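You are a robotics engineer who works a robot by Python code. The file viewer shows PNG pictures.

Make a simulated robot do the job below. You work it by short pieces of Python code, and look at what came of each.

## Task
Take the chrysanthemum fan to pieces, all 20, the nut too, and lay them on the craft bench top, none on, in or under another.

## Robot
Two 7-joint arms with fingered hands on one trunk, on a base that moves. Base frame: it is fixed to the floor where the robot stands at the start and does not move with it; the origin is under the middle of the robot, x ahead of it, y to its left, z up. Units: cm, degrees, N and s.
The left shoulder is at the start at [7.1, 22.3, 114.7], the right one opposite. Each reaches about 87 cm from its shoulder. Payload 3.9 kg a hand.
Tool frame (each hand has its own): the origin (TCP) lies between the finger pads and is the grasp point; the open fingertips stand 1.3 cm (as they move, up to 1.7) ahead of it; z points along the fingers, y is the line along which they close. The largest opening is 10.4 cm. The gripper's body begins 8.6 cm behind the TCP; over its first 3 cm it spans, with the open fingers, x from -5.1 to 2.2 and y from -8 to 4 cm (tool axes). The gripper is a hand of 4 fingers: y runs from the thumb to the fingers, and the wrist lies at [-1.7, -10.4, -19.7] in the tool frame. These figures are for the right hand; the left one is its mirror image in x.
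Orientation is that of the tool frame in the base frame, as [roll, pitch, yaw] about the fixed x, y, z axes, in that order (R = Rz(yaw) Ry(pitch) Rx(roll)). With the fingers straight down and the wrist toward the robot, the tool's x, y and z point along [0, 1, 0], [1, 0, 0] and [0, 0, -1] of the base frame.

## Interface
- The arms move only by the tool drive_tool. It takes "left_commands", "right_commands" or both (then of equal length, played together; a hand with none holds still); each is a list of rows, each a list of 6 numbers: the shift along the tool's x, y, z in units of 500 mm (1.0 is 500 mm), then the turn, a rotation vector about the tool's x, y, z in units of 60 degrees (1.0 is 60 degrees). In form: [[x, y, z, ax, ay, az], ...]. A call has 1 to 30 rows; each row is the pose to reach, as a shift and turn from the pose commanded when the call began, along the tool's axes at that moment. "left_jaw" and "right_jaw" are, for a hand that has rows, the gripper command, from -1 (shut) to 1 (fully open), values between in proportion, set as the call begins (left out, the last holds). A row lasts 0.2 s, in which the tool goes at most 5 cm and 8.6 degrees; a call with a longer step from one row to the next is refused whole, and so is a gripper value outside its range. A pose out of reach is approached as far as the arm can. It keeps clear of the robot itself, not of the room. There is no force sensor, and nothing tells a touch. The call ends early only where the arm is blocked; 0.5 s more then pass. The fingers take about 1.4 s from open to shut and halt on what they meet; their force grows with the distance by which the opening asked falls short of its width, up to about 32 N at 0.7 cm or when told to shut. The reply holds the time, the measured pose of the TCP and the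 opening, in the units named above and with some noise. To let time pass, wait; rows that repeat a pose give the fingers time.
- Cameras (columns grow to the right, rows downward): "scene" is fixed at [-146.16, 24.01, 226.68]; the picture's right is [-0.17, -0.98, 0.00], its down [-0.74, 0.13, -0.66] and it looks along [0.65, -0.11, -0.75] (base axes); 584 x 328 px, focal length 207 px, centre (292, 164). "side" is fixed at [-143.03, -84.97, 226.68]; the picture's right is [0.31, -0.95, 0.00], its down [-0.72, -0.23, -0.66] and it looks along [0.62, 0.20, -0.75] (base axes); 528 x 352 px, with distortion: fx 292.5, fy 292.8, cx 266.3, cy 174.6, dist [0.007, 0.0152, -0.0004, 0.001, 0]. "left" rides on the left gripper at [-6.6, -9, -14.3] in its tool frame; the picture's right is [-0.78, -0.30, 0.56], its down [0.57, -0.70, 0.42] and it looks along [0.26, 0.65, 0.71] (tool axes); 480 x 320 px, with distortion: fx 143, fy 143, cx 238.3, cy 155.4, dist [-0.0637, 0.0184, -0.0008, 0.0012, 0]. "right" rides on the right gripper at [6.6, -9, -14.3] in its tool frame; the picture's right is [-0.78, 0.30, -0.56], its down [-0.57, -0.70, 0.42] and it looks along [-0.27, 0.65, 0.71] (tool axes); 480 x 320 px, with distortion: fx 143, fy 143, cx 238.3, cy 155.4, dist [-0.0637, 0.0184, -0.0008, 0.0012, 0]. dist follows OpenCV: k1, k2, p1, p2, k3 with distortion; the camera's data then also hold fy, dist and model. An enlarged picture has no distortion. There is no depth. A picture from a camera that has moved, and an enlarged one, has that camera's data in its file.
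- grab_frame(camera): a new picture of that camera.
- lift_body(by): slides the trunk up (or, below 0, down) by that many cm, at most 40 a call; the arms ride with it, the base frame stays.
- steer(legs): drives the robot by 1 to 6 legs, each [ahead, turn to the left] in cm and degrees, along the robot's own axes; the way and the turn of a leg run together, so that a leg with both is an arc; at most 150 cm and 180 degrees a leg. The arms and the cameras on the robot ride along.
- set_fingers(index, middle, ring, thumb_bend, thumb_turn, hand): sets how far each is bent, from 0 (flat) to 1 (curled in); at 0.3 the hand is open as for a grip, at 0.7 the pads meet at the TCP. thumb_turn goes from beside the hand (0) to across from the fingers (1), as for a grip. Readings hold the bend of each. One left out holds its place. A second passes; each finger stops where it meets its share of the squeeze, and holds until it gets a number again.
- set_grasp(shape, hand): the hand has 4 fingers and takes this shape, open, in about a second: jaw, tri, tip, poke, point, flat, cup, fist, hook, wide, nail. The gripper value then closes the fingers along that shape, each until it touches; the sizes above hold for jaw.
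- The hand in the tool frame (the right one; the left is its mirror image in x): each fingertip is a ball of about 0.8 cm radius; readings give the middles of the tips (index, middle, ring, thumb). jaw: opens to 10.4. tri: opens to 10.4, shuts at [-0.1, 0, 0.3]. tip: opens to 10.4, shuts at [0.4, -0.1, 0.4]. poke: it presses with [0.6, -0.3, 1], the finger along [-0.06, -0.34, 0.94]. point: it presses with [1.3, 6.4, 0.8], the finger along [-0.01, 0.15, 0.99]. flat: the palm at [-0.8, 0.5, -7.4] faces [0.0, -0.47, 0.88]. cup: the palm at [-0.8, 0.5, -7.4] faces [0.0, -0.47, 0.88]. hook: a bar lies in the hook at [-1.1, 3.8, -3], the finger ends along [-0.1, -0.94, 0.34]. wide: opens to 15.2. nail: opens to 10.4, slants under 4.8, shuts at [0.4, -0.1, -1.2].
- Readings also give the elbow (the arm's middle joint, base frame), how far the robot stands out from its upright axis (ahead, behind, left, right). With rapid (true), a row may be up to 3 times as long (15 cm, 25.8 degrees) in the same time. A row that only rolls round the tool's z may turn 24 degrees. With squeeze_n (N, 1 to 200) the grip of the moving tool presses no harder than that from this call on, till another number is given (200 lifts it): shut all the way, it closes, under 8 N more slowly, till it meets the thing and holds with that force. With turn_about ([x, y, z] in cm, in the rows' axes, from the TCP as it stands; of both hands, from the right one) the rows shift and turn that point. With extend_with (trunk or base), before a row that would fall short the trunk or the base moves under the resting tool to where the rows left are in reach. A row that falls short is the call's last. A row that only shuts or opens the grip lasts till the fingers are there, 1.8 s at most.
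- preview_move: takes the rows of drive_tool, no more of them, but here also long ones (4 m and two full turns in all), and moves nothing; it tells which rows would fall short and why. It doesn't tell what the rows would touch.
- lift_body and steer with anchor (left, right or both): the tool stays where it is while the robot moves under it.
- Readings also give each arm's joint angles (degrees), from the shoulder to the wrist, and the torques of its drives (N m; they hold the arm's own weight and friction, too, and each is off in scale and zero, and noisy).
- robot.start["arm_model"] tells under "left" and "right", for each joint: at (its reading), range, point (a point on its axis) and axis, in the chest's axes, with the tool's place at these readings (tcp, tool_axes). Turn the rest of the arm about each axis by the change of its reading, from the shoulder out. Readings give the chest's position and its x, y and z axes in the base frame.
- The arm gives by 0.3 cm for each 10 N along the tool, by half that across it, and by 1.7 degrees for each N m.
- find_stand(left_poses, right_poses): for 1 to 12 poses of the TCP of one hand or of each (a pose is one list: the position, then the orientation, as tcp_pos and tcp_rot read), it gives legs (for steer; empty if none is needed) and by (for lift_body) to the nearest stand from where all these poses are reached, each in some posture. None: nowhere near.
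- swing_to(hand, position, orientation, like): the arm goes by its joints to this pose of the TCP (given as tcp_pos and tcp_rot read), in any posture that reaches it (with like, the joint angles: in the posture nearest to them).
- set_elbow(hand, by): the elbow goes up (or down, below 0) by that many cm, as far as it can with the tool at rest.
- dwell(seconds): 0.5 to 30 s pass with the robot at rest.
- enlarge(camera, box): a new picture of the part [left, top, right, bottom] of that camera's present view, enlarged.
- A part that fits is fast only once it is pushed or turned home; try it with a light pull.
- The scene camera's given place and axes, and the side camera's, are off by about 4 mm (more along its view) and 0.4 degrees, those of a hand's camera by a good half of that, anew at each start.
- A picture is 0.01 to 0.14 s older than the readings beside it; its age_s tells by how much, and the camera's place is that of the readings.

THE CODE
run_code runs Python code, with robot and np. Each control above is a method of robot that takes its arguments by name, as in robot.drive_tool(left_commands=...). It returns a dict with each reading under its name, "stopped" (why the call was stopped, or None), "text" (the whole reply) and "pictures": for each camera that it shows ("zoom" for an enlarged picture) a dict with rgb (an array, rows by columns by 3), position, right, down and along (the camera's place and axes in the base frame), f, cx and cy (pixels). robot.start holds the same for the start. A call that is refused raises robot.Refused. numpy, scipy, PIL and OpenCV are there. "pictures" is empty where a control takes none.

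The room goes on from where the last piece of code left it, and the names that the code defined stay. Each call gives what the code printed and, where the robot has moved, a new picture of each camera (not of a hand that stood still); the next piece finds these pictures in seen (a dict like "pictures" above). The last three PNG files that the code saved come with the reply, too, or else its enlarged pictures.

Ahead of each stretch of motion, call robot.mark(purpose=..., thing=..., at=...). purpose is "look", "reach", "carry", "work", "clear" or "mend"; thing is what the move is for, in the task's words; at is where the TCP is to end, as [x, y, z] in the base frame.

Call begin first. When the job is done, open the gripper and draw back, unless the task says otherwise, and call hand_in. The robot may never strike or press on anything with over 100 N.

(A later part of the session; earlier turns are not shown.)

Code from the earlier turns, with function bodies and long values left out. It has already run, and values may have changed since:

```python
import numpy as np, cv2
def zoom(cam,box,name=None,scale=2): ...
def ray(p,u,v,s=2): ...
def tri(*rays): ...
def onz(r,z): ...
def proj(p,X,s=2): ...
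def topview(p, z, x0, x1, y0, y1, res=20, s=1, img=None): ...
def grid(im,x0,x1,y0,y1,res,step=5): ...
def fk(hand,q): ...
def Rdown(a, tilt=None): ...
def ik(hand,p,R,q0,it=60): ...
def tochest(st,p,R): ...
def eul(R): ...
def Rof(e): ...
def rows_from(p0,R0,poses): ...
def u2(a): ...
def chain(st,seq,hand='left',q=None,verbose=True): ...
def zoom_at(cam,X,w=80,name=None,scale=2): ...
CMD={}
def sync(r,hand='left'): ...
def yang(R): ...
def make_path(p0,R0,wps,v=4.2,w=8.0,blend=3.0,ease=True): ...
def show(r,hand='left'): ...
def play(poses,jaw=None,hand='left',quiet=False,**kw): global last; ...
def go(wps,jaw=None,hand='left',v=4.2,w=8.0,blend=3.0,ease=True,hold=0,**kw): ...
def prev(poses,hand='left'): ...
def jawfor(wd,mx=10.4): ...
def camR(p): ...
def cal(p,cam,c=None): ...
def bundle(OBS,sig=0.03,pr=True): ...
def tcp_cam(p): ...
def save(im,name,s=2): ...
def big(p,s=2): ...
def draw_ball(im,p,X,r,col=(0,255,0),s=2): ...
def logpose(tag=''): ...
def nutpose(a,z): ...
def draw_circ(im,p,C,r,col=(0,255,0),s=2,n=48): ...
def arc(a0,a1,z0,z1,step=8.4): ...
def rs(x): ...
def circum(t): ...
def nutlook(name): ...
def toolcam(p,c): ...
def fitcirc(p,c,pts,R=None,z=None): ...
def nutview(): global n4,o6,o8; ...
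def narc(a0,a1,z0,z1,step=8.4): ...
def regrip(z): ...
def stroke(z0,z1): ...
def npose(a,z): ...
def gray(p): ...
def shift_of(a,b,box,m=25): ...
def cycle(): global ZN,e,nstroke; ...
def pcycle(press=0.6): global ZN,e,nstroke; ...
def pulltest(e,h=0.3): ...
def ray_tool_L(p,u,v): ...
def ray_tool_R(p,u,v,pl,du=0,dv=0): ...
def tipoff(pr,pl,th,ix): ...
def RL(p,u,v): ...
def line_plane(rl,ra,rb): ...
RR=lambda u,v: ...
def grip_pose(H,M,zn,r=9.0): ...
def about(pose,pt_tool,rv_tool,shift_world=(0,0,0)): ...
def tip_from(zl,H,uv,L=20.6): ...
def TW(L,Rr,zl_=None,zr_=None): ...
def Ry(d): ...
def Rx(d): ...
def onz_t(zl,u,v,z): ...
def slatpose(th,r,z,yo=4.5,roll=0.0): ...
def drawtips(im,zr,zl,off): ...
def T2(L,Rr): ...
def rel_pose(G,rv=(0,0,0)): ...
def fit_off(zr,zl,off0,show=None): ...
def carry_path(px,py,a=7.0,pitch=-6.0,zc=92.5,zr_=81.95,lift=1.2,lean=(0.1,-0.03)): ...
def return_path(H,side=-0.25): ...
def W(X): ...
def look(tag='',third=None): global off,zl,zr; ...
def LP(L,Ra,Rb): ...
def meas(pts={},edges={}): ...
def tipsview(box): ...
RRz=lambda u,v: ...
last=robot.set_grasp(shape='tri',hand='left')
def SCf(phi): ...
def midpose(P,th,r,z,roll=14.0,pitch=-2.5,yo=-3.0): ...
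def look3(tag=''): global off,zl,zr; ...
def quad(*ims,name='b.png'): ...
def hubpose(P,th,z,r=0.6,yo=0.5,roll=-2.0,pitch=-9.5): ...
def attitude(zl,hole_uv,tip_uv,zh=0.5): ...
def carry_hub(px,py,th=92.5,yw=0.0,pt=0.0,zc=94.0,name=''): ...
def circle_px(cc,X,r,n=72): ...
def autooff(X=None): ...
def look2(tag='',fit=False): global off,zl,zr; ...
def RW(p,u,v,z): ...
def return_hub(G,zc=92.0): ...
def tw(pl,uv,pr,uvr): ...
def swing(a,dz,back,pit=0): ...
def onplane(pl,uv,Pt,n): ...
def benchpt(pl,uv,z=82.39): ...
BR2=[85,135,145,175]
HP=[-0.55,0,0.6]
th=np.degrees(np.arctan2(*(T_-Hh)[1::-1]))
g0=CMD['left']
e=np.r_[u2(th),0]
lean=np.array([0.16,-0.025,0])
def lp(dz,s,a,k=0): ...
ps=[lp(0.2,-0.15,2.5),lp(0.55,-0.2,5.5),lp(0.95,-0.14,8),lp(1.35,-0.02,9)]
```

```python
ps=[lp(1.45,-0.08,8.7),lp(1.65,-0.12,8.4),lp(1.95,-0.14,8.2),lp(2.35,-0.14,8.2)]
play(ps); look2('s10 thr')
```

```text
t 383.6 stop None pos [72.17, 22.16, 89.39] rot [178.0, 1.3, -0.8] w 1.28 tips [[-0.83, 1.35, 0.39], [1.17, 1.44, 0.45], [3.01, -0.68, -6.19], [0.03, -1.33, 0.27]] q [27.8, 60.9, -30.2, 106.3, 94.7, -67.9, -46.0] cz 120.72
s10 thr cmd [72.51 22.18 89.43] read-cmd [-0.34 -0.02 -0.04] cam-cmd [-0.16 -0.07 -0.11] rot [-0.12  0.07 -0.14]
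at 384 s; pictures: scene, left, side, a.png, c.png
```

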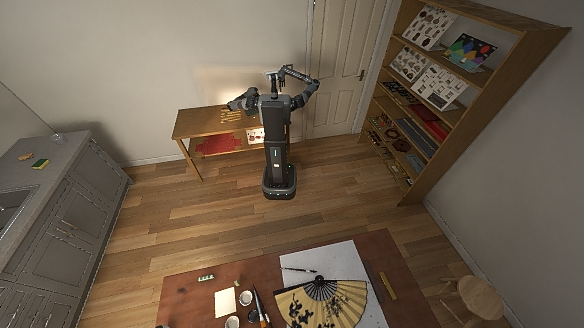

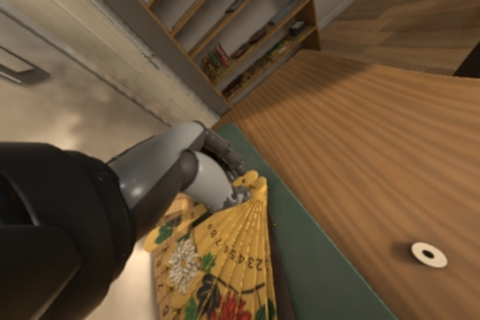

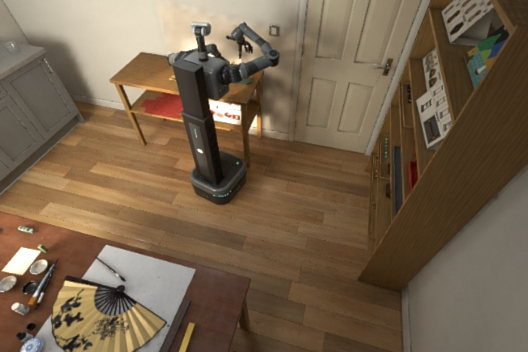

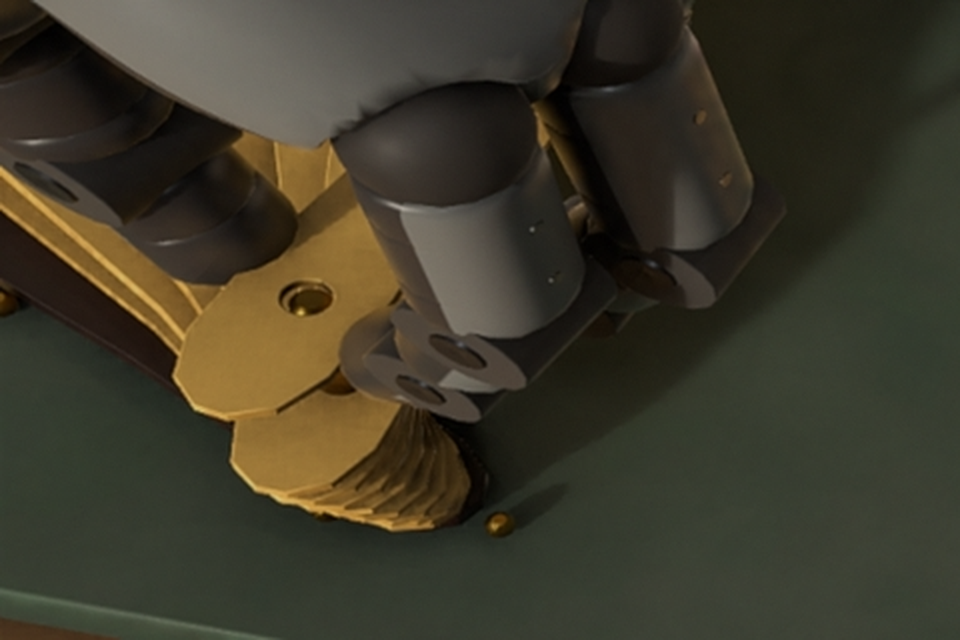

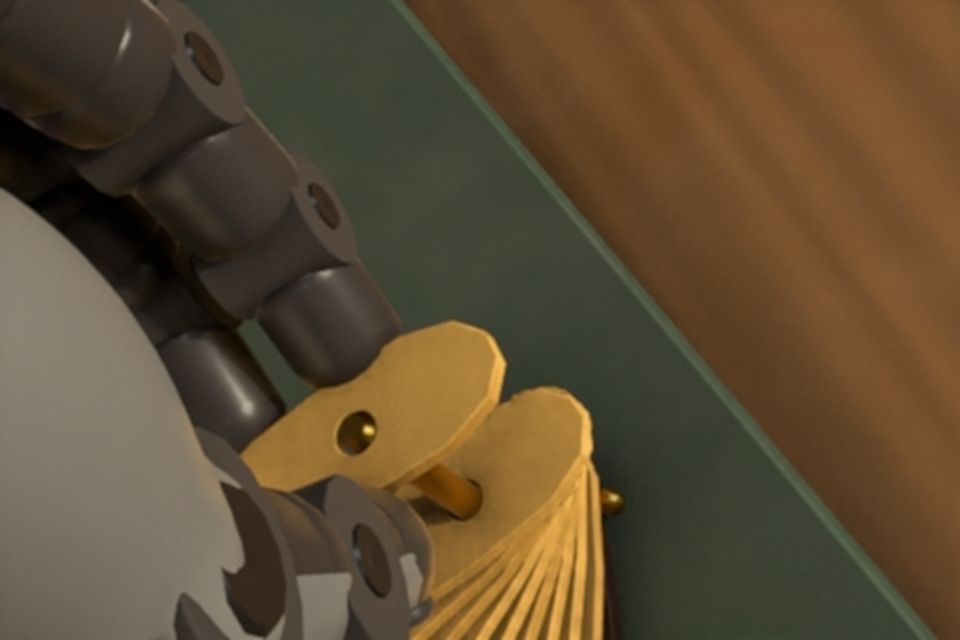

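```python
zl2=zoom('left',[130,150,310,270],'c.png')
def carry2(px,py,th=92.5,yw=0.0,pt=0.0,zc=94.0,up=1.6,zrel=83.85):
    p0,R0=CMD['left']; a0=yang(R0); a=th-90+yw
    pp=np.array([px,py,zrel]); Rp=Rdown(a)@Ry(pt-1.5); Rc_=lambda aa: Rdown(aa)@Ry(pt+1)
    d=pp[:2]-p0[:2]; L=np.linalg.norm(d); e=d/L
    wps=([(p0+[0,0,up+0.6],R0,1.0)] if up else [])+[(np.r_[p0[:2]+e*4.5,max(zc,p0[2]+up+2.0)],Rc_(a0+0.15*(a-a0)),2.8),(np.r_[pp[:2]-e*4.0,89.0],Rc_(a-0.04*(a-a0)),4.3),(pp+[0,0,1.6],Rp,2.6),(pp,Rp,0.8)]
    ps=make_path(p0,R0,wps,blend=2.0,w=7.8); t=prev(ps); assert 'every row' in t,t
    tips=np.array([p+R@[20,0,0.5+20*np.sin(np.radians(pt))] for p,R in ps]); print(len(ps),'tip max x',tips[:,0].max().round(1),'tip z',tips[::3,2].round(1),[(p-p0).round(1) for p,R in ps[:4]])
    return ps
```

```text
at 384 s; pictures: c.png
```

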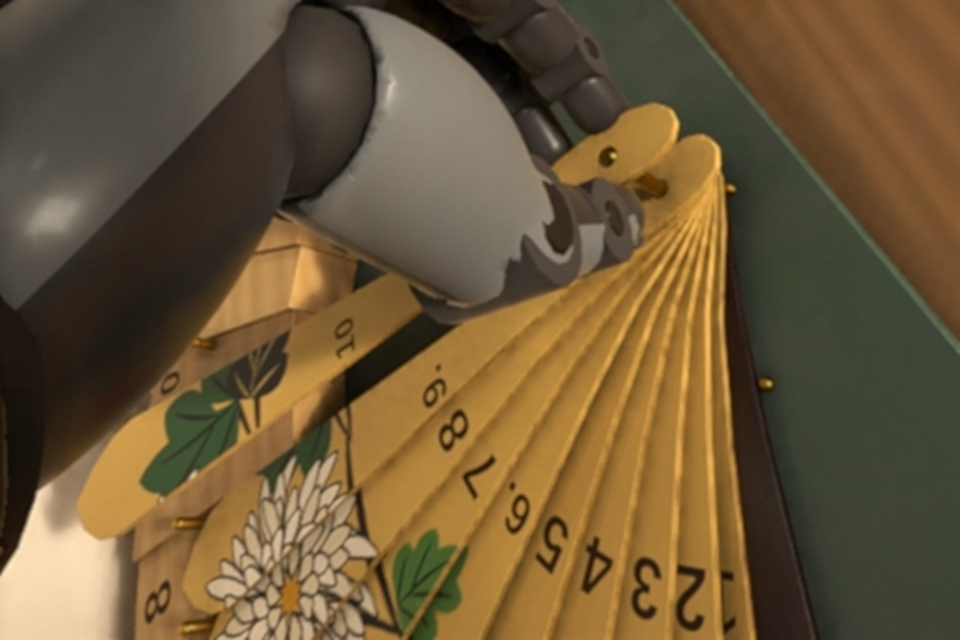

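```python
Hh,yw,pt=attitude(zl2,(608,157),(85,526))
ps=carry2(56.2,52.7,th=100.5,yw=yw,pt=pt)
robot.mark(purpose='carry',thing='slat 10',at=ps[-1][0].round(1).tolist())
play(ps); zl2=zoom('left',[120,120,360,300],'c.png')
```

```text
hole [-0.55 -0.    0.5 ] tip [20.01 -1.18 -0.15] yaw -3.3 tip down -1.8
20 tip max x 92.5 tip z [89.6 92.8 92.8 91.3 89.9 87.  83.2] [array([0. , 0. , 0.5]), array([-0. ,  0. ,  1.5]), array([-0.3,  0.6,  2.4]), array([-1.3,  2.4,  3.6])]
t 387.8 stop None pos [56.09, 52.69, 83.69] rot [180.0, 3.2, 97.2] w 1.29 tips [[-0.84, 1.44, 0.31], [1.11, 1.47, 0.28], [3.01, -0.68, -6.19], [-0.04, -1.43, 0.32]] q [-56.1, 46.0, 17.6, 133.7, 31.5, -43.6, 33.4] cz 120.73
at 388 s; pictures: scene, left, side, c.png
```

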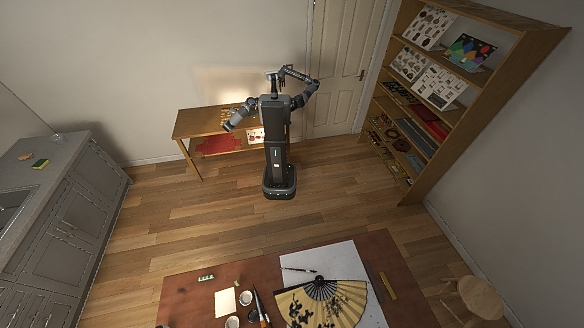

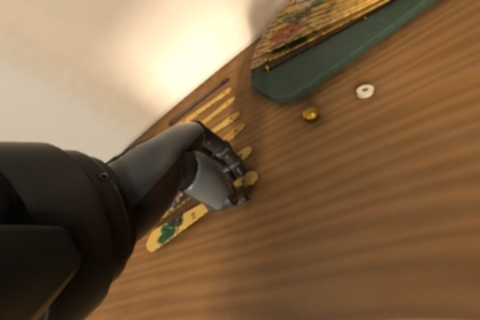

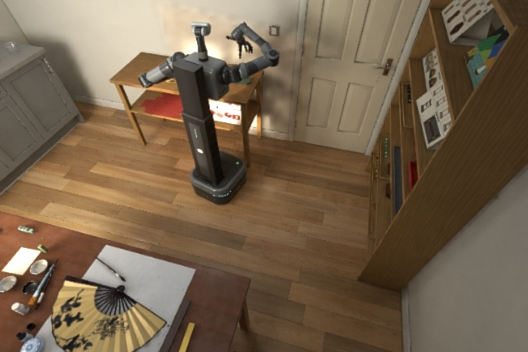

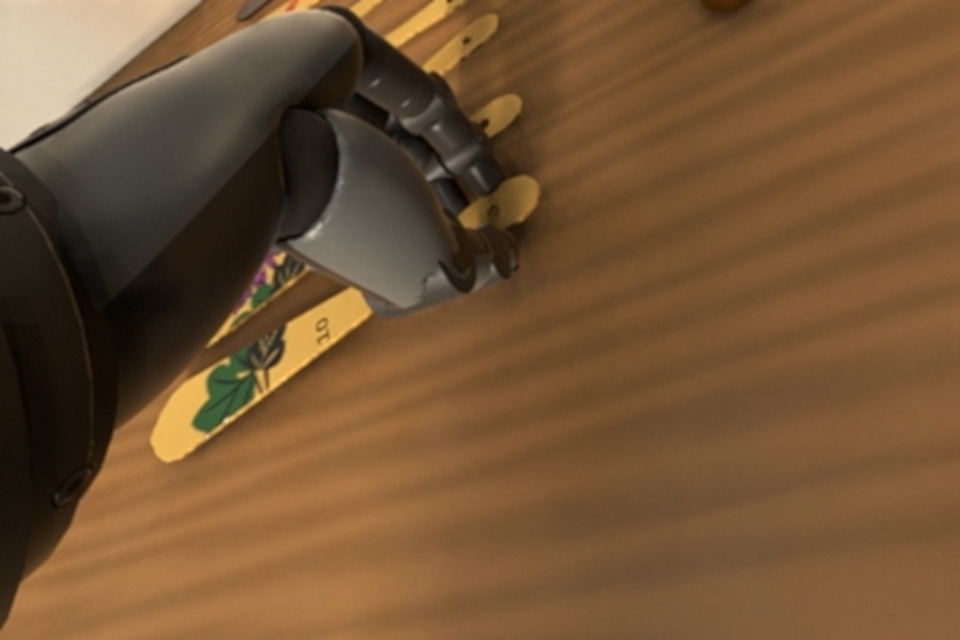

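```python
robot.mark(purpose='clear',thing='slat 10',at=(CMD['left'][0]+[0,0,2.4]).round(1).tolist())
play([CMD['left']],jaw=jawfor(3.6)); zl2=zoom('left',[120,120,360,300],'c.png')
z1=zoom('right',BR2,'a.png'); zt=zoom('right',[90,85,165,135],'b.png')
```

```text
t 389.4 stop None pos [56.04, 52.57, 83.76] rot [179.9, 3.2, 97.1] w 3.73 tips [[-0.98, 2.6, 0.41], [1.1, 2.63, 0.38], [2.97, -0.71, -5.37], [-0.01, -2.63, 0.15]] q [-56.1, 46.0, 17.7, 133.7, 31.5, -43.6, 33.4] cz 120.73
at 389 s; pictures: scene, left, side, c.png, a.png, b.png
```

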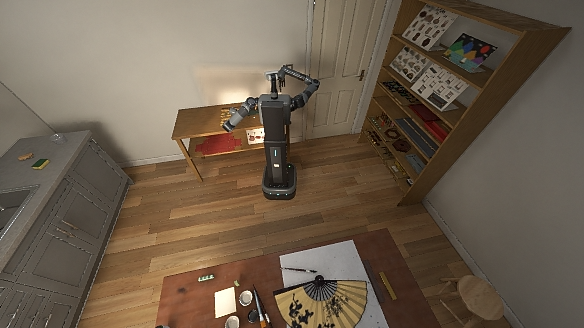

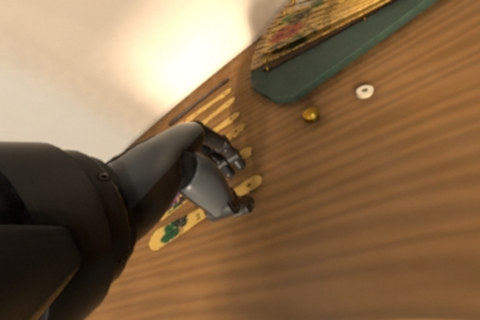

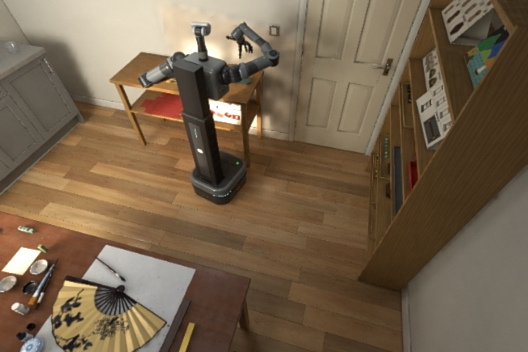

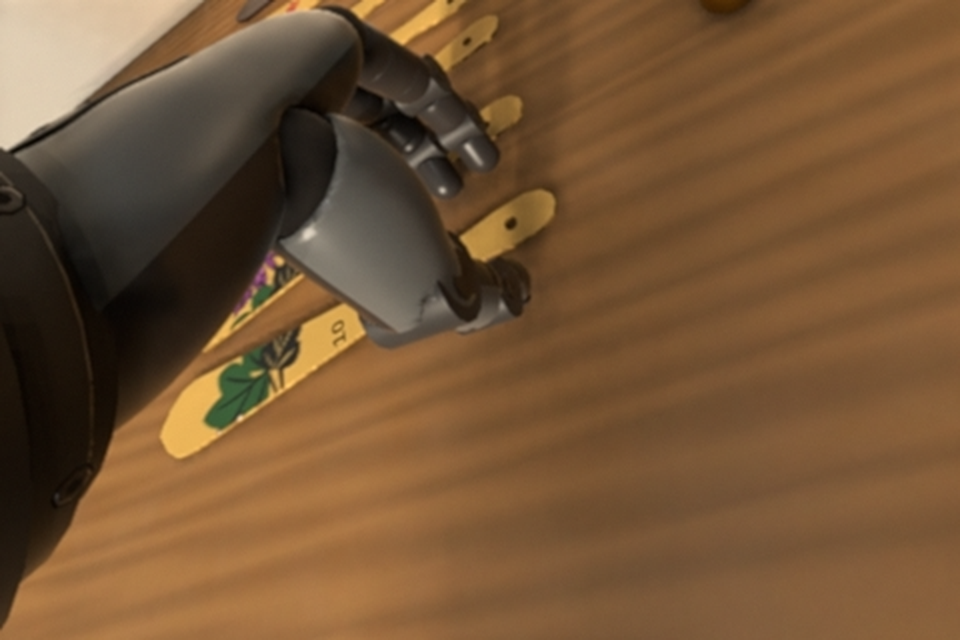

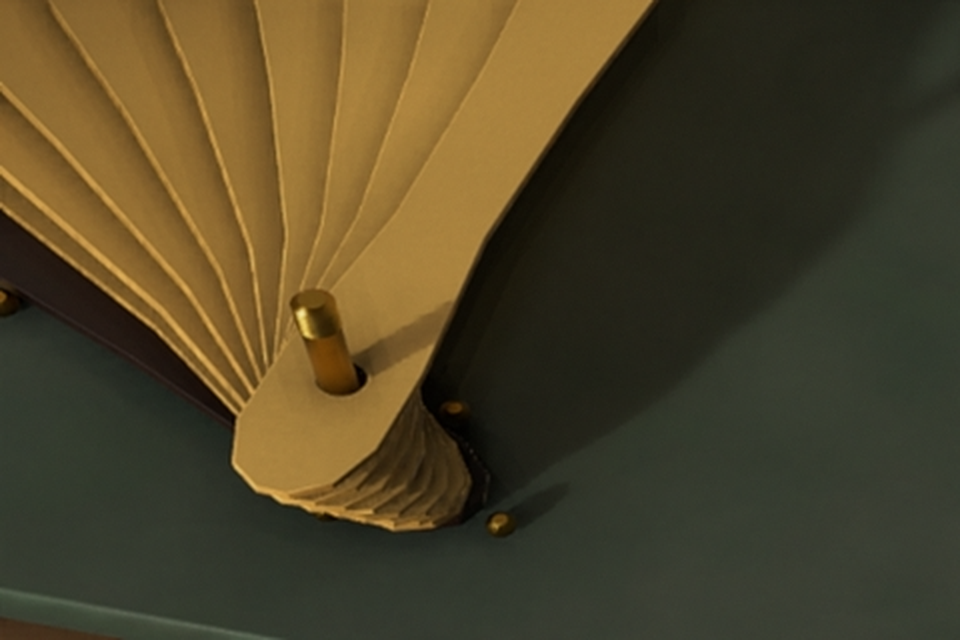

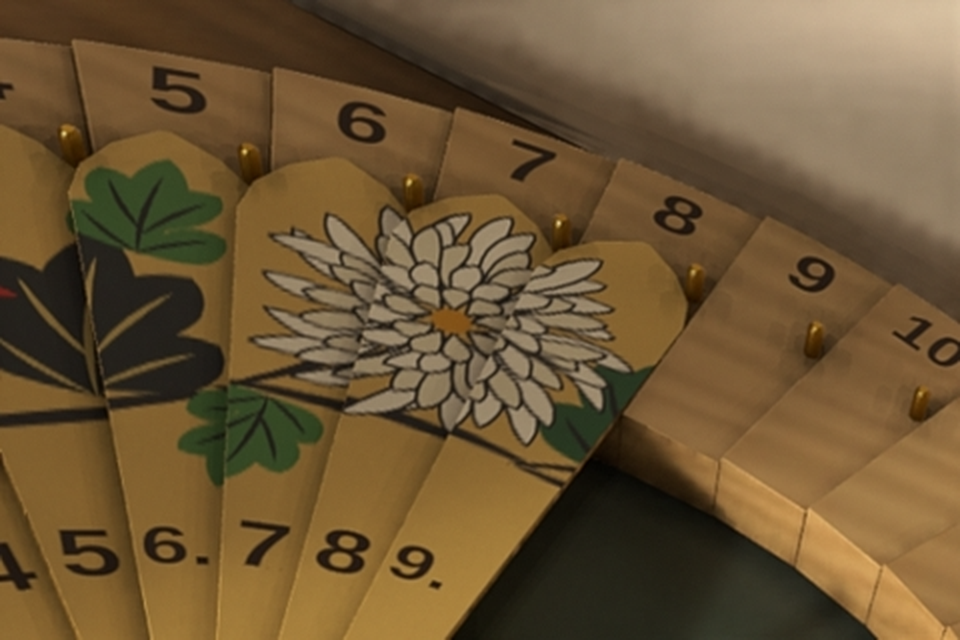

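```python
print(benchpt(zl2,(511,223)),benchpt(zl2,(165,450)))
Hh=RW(z1,342,379,86.17); T_=RW(zt,646,243,85.93); th=np.degrees(np.arctan2(*(T_-Hh)[1::-1])); print(Hh,th,RW(z1,313,300,88.87))
P=Hh[:2]+[-0.05,0.08]; z=86.15
G=hubpose(P,th,z,yo=0); ps=return_hub(G)
robot.mark(purpose='reach',thing='slat 9',at=G[0].round(1).tolist())
play(ps); look2('s9',fit=True)
```

```text
[56.  52.  82.4] [52.6 71.6 82.4]
[72.03 22.18 86.17] 7.5274204211899844 [72.06 22.26 88.87]
t 393.7 stop None pos [72.49, 22.09, 86.56] rot [177.9, 9.4, 7.2] w 3.78 tips [[-0.98, 2.6, 0.41], [1.1, 2.63, 0.38], [2.97, -0.71, -5.37], [-0.01, -2.63, 0.15]] q [27.0, 56.3, -29.7, 100.2, 93.7, -69.4, -39.7] cz 120.62
s9 cmd [72.66 22.33 86.64] read-cmd [-0.17 -0.24 -0.08] cam-cmd [ 0.02 -0.12 -0.04] rot [-0.04 -0.13 -0.18]
offset fit (np.float64(18.154157624689635), (np.float64(-9.0), np.float64(-10.0)))
at 394 s; pictures: scene, left, side, c.png, a.png
```

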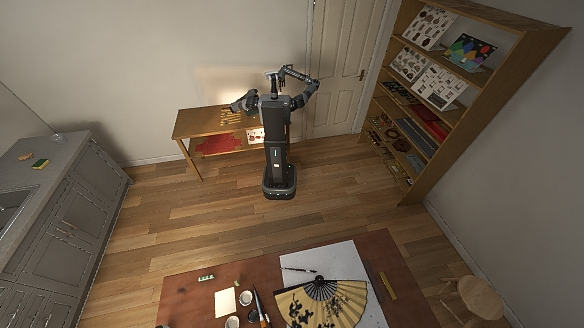

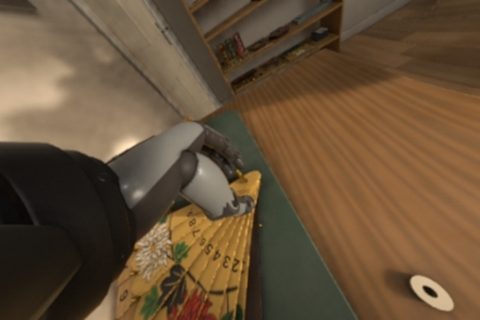

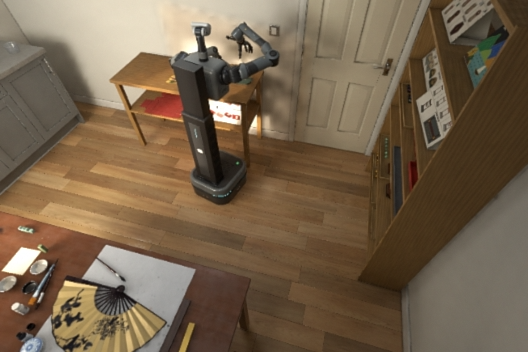

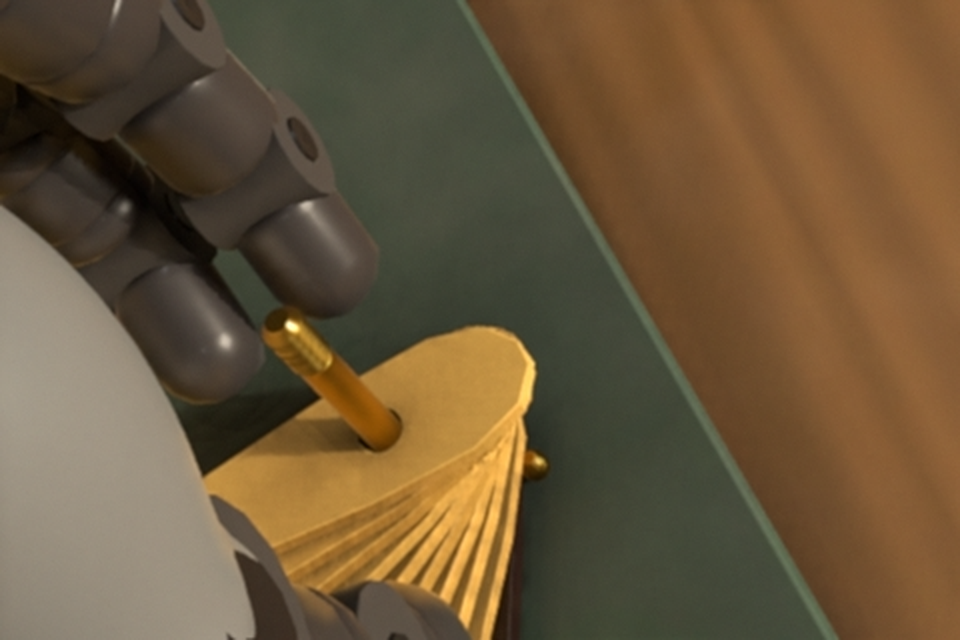

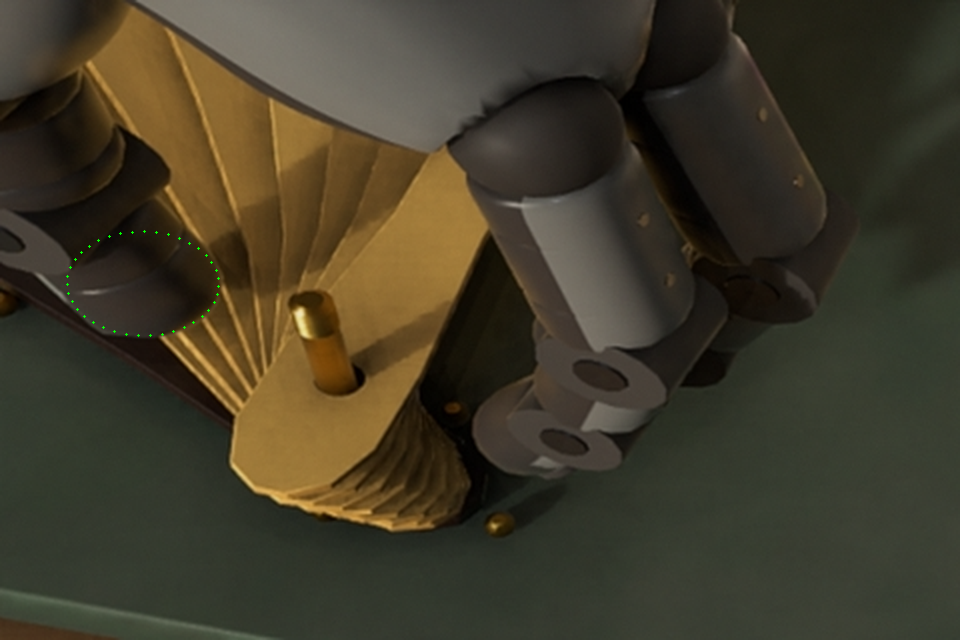

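```python
m=meas({'hole':((380,430),(340,379)),'top':((275,319),(311,300))})
zb=zoom('right',[85,145,103,159],'b.png')
```

```text
hole [-0.68  0.03  0.71] [0.06, 0.06] [71.89 22.17 86.06]
top [-1.18  0.13 -2.17] [0.06, 0.06] [71.87 22.17 88.98]
at 394 s; pictures: b.png
```

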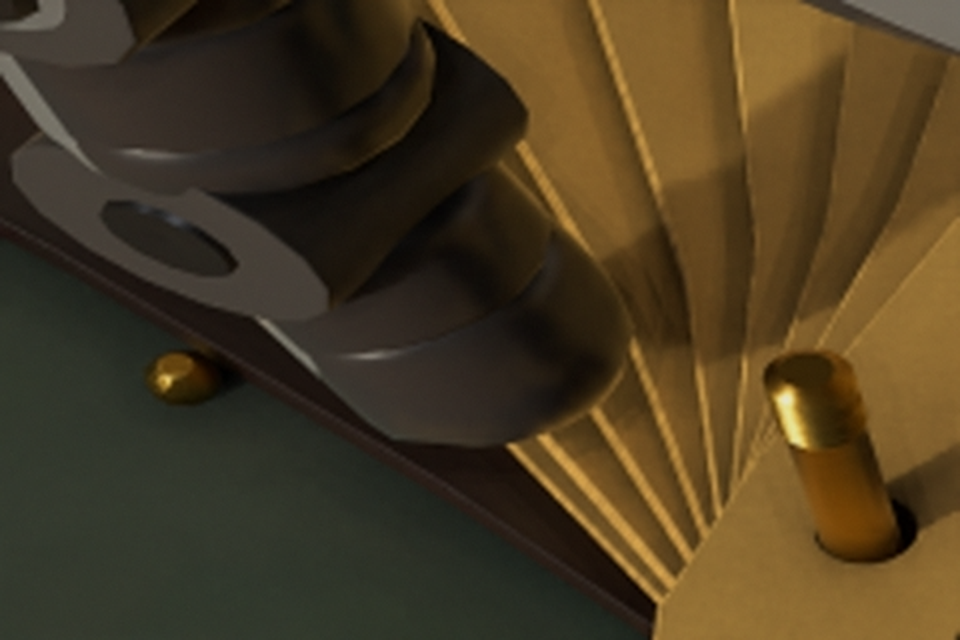

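```python
p0,R0=CMD['left']; g=(p0+R0@np.array([-0.1,0.0,0.17]),R0)
play([g],jaw=-1,squeeze_n=6)
if last['left_gripper_width']>2.2: play([g])
look2('s9 shut')
```

```text
t 394.3 stop None pos [72.36, 22.14, 86.41] rot [177.9, 9.4, 7.2] w 2.92 tips [[-0.9, 2.04, 0.35], [1.09, 1.99, 0.44], [2.97, -0.71, -5.37], [-0.03, -2.26, 0.22]] q [26.6, 56.4, -29.7, 100.6, 93.6, -69.2, -39.7] cz 120.62
t 395.1 stop None pos [72.39, 22.13, 86.44] rot [177.9, 9.4, 7.2] w 1.37 tips [[-0.86, 1.51, 0.55], [1.13, 1.49, 0.41], [2.97, -0.71, -5.37], [0.02, -1.7, 0.28]] q [26.7, 56.4, -29.7, 100.6, 93.6, -69.2, -39.7] cz 120.62
s9 shut cmd [72.53 22.3  86.49] read-cmd [-0.14 -0.17 -0.05] cam-cmd [-0.03 -0.04 -0.  ] rot [-0.12 -0.11 -0.2 ]
at 395 s; pictures: scene, left, side, a.png, c.png
```

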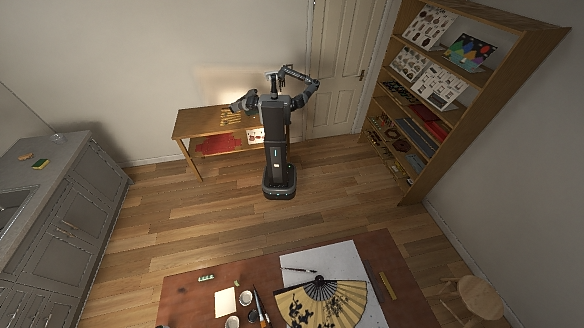

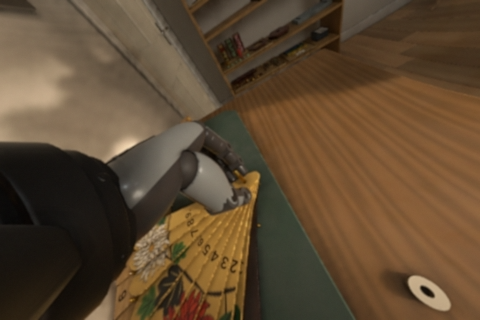

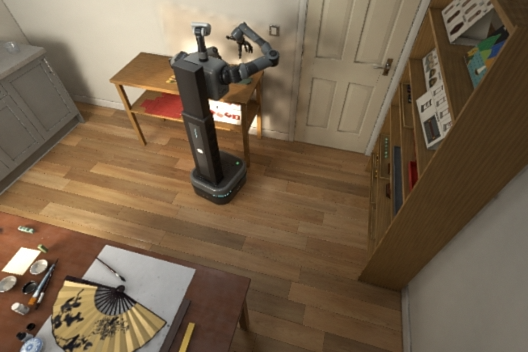

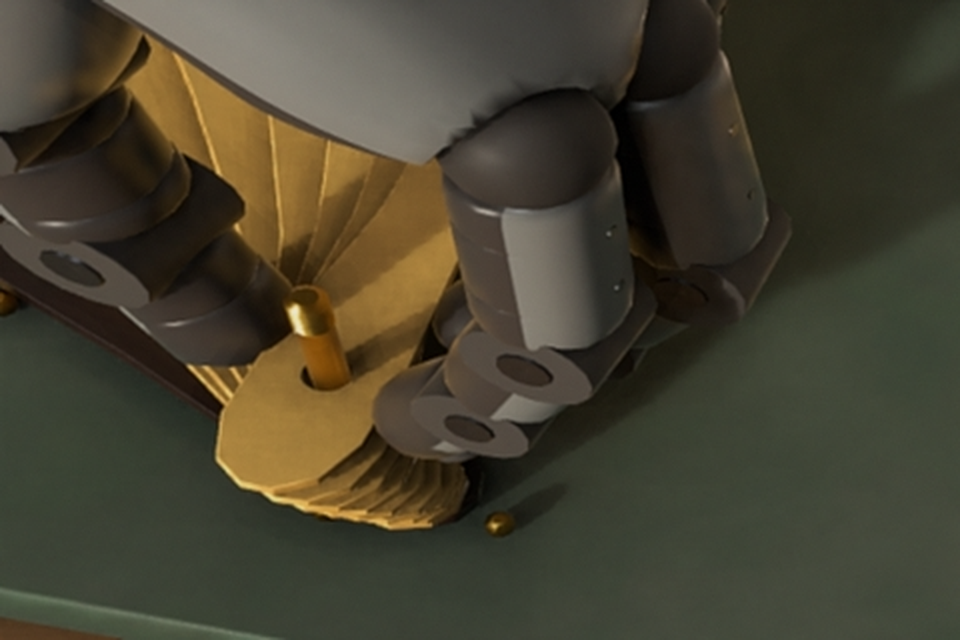

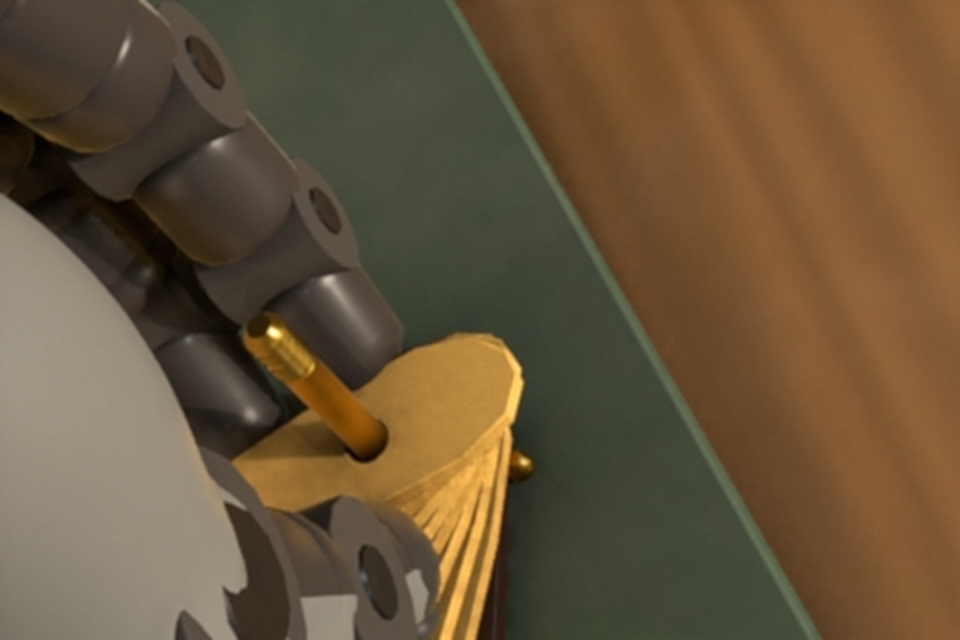

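```python
play([CMD['left']]*2,jaw=-1,squeeze_n=6); look2('s9 shut')
```

```text
t 396.1 stop None pos [72.41, 22.09, 86.42] rot [177.9, 9.4, 7.2] w 1.39 tips [[-0.72, 1.33, 0.35], [1.17, 1.14, 0.4], [3.02, -0.58, -6.34], [0.06, -1.63, 0.18]] q [26.7, 56.4, -29.7, 100.6, 93.6, -69.2, -39.6] cz 120.62
s9 shut cmd [72.53 22.3  86.49] read-cmd [-0.12 -0.21 -0.07] cam-cmd [-0.02 -0.09 -0.01] rot [-0.1  -0.1  -0.23]
at 396 s; pictures: scene, side, a.png, c.png
```

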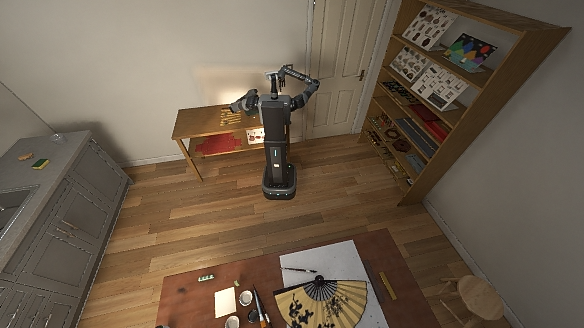

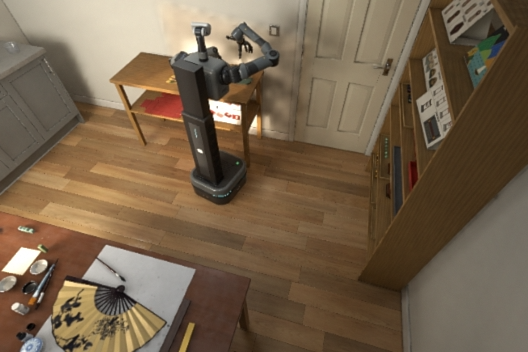

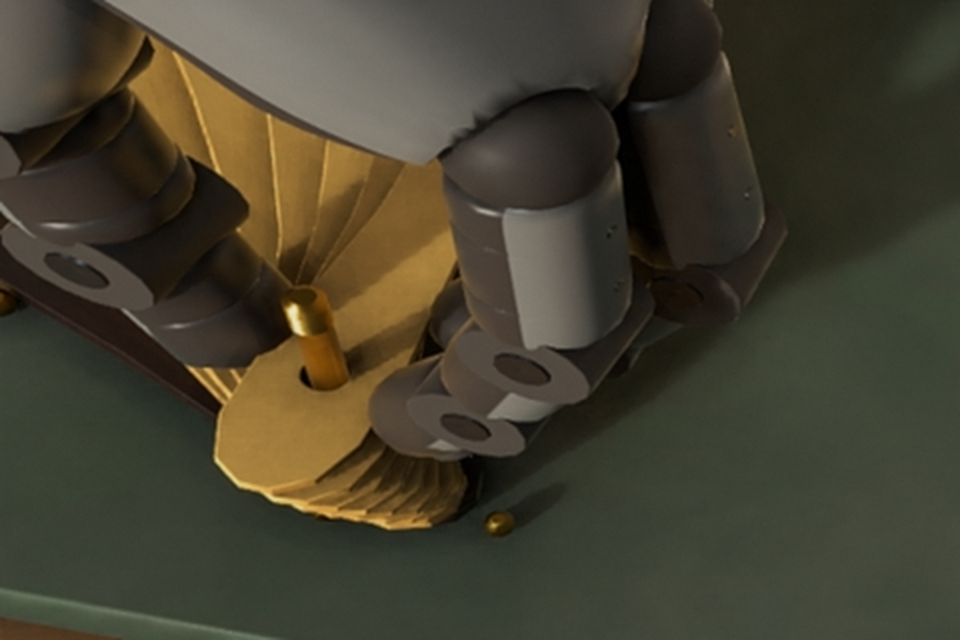

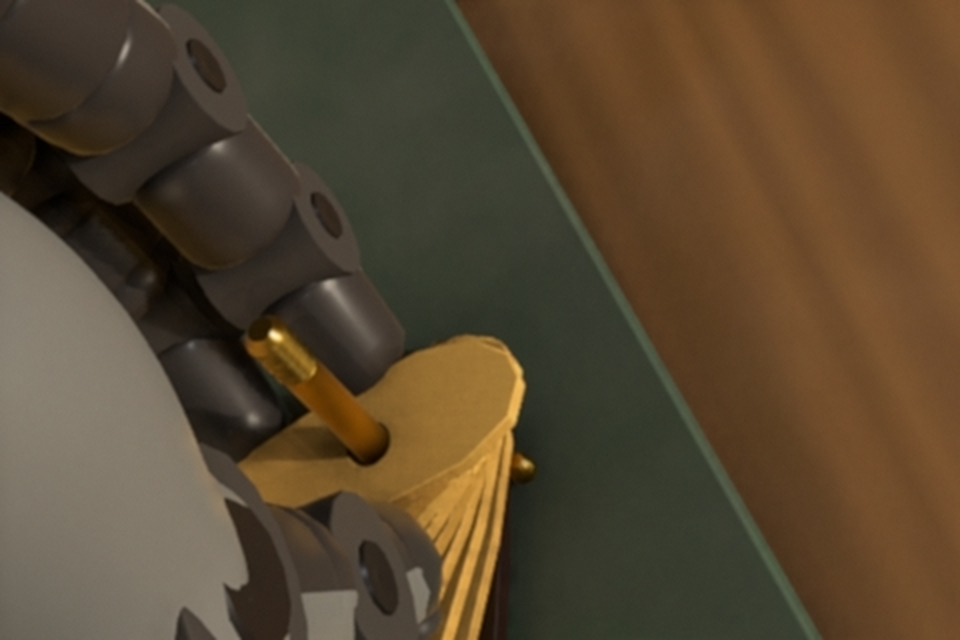

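```python
m2=meas({'hole':((368,443),(324,376))})
g0=CMD['left']; e=np.r_[u2(th),0]; ey=np.r_[u2(th-90),0]
def lp(dz,s,a,t=0): return about(g0,HP,[0,a,0],e*s+ey*t+[0,0,dz])
ps=[lp(0.2,-0.1,2.5,0.02),lp(0.6,-0.12,5.5,0.05),lp(1.1,-0.05,7.5,0.08),lp(1.6,0.03,8.3,0.1)]
robot.mark(purpose='work',thing='slat 9 off the post',at=(g0[0]+[0,0,3.2]).round(1).tolist())
play(ps); look2('s9 up'); zt=zoom('right',[90,85,165,135],'b.png')
```

```text
hole [-0.58 -0.22  0.36] [0.1, 0.1] [71.88 22.43 86.23]
t 397.2 stop None pos [72.56, 21.99, 88.18] rot [178.1, 1.1, 7.6] w 1.37 tips [[-0.76, 1.25, 0.32], [1.17, 1.14, 0.4], [2.95, -0.51, -6.36], [0.06, -1.63, 0.18]] q [23.3, 60.0, -28.3, 109.4, 87.3, -63.8, -37.0] cz 120.62
s9 up cmd [72.5  22.2  88.18] read-cmd [ 0.06 -0.21 -0.  ] cam-cmd [-0.   -0.06  0.02] rot [-0.02 -0.14 -0.  ]
at 397 s; pictures: scene, left, side, a.png, c.png, b.png
```

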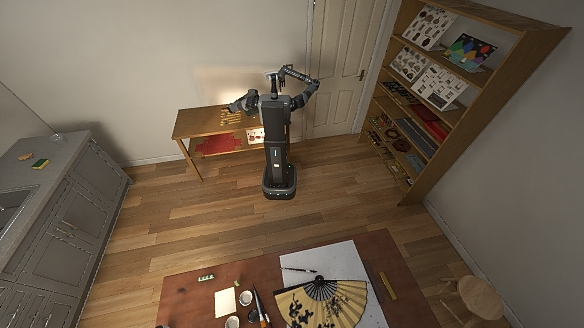

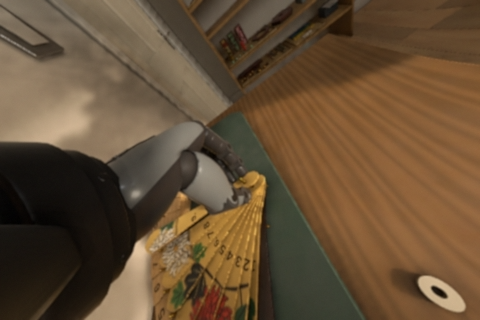

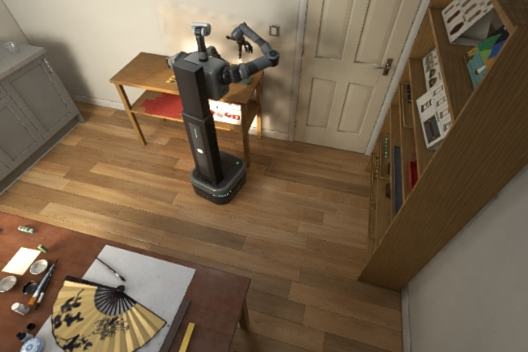

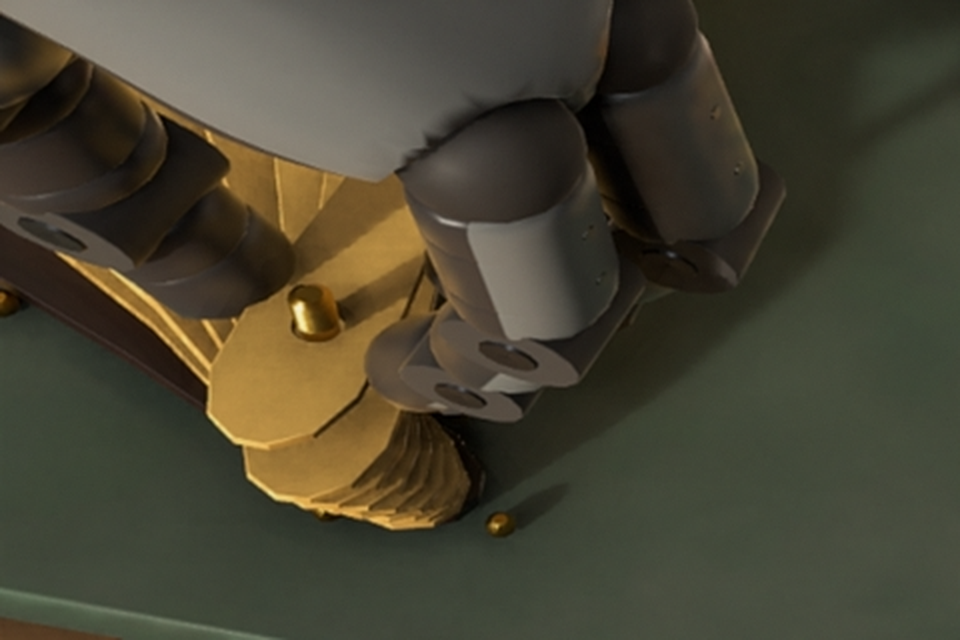

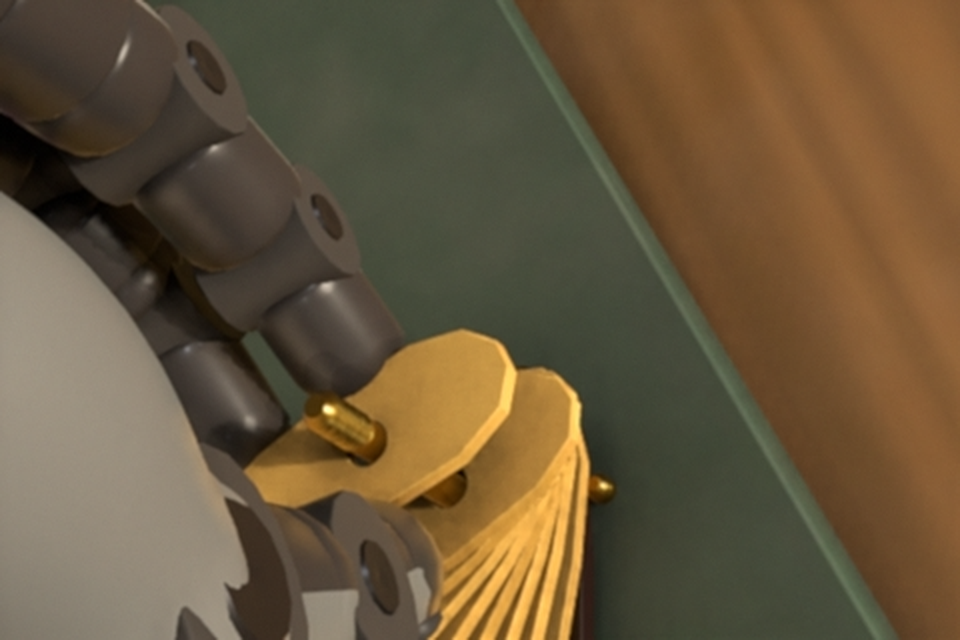

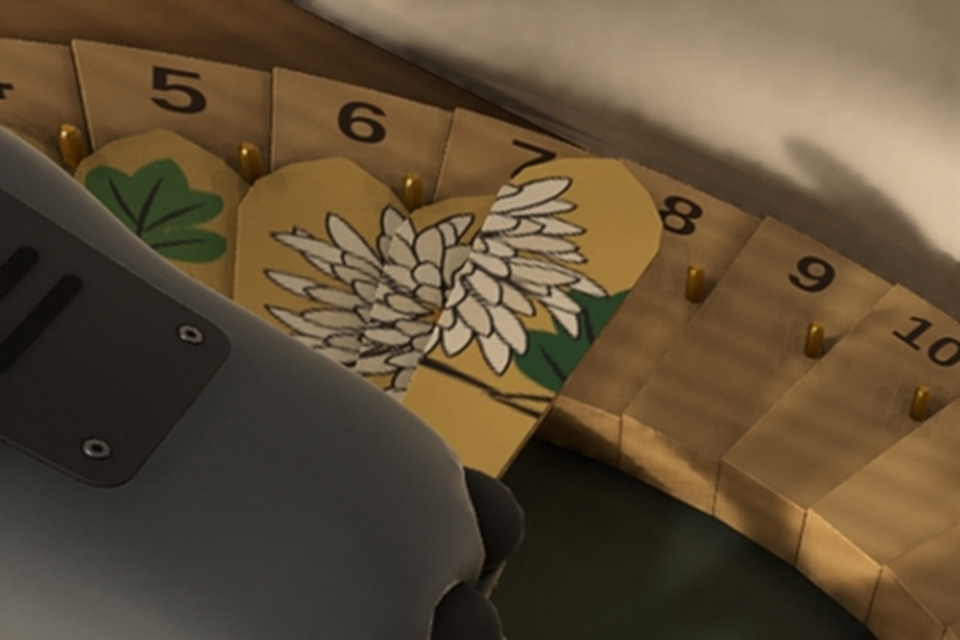

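```python
ps=[lp(1.72,-0.02,8.3,0.11),lp(1.95,-0.06,8.2,0.12),lp(2.3,-0.07,8.1,0.12),lp(2.75,-0.07,8.1,0.12)]
play(ps); look2('s9 thr'); zl2=zoom('left',[130,150,310,270],'c.png')
```

```text
t 398.4 stop None pos [72.38, 22.07, 89.22] rot [178.1, 1.1, 7.7] w 1.39 tips [[-0.8, 1.28, 0.35], [1.17, 1.14, 0.4], [2.95, -0.51, -6.36], [0.06, -1.63, 0.18]] q [23.6, 60.8, -27.4, 110.4, 88.0, -64.5, -36.1] cz 120.62
s9 thr cmd [72.4  22.17 89.33] read-cmd [-0.02 -0.1  -0.11] cam-cmd [ 0.02  0.04 -0.02] rot [ 0.04 -0.4  -0.1 ]
at 398 s; pictures: scene, left, side, a.png, c.png
```

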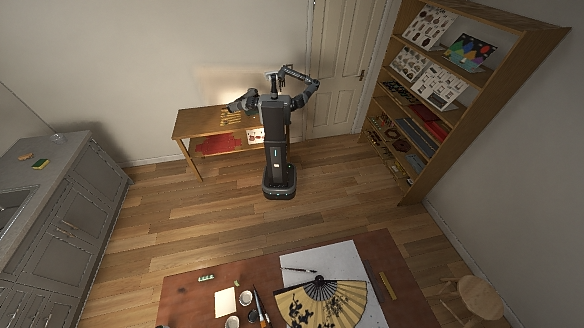

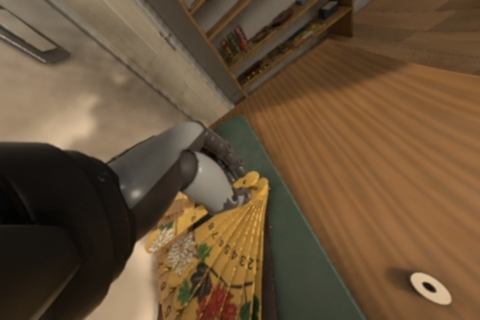

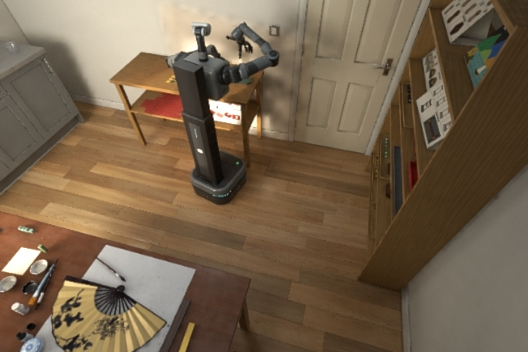

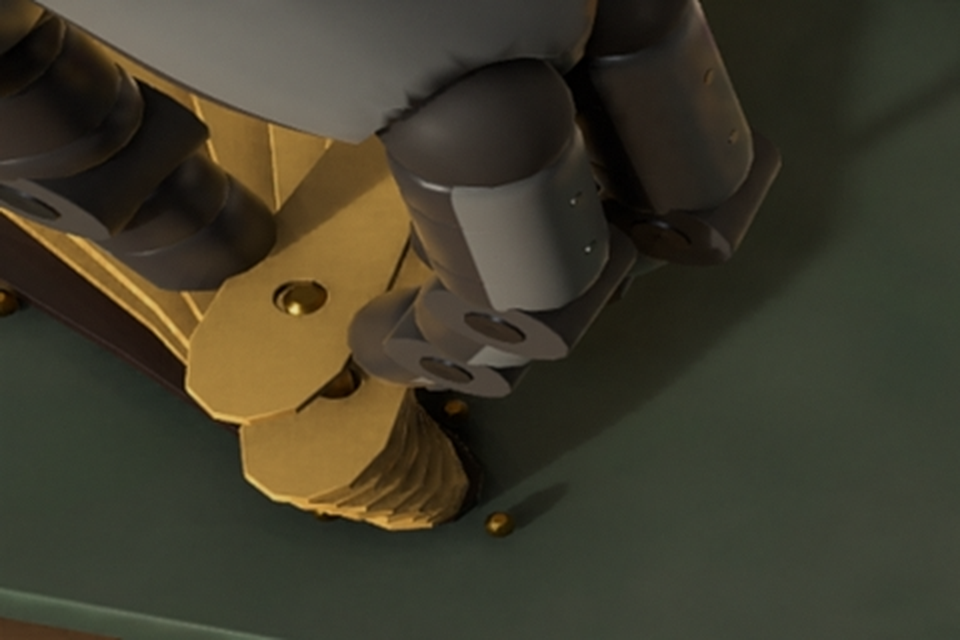

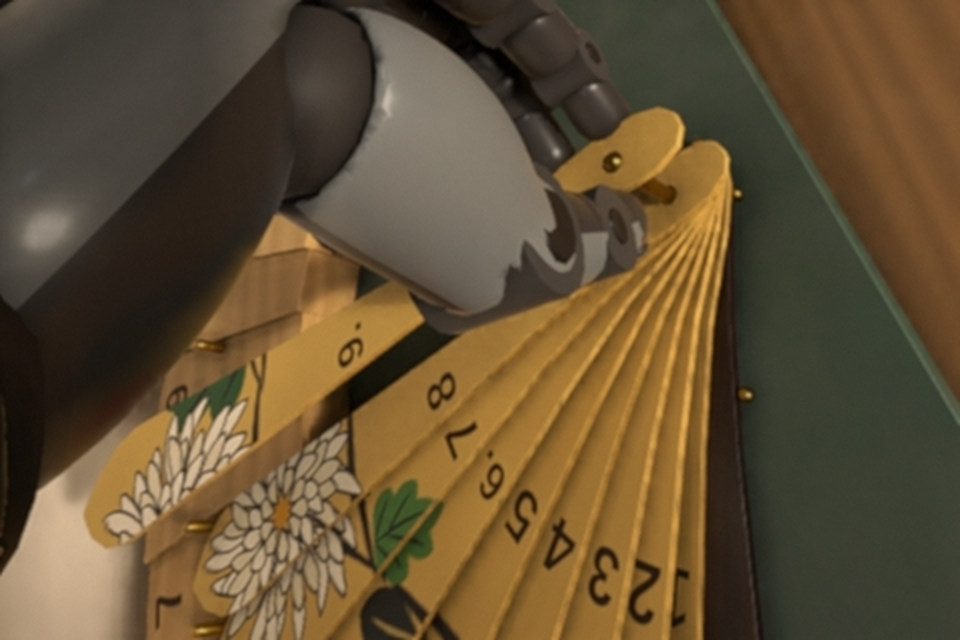

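```python
Hh,yw,pt=attitude(zl2,(613,162),(91,537))
ps=carry2(51.3,52.7,th=98.5,yw=yw,pt=pt)
robot.mark(purpose='carry',thing='slat 9',at=ps[-1][0].round(1).tolist())
play(ps); zl2=zoom('left',[120,120,360,300],'c.png')
```

```text
hole [-0.62 -0.2   0.5 ] tip [19.93 -1.51  0.03] yaw -3.6 tip down -1.3
19 tip max x 92.2 tip z [89.3 92.8 92.6 91.  89.4 84.7 82.8] [array([0. , 0. , 0.5]), array([-0. ,  0. ,  1.5]), array([-0.4,  0.5,  2.4]), array([-1.6,  2.3,  3.7])]
t 403.2 stop None pos [51.41, 52.57, 83.52] rot [179.9, 2.7, 94.4] w 1.44 tips [[-0.79, 1.18, 0.35], [1.17, 1.14, 0.4], [2.95, -0.51, -6.36], [0.06, -1.63, 0.18]] q [77.7, 140.1, -146.6, 124.0, -59.9, -7.4, 146.3] cz 120.62
at 403 s; pictures: scene, left, side, c.png
```

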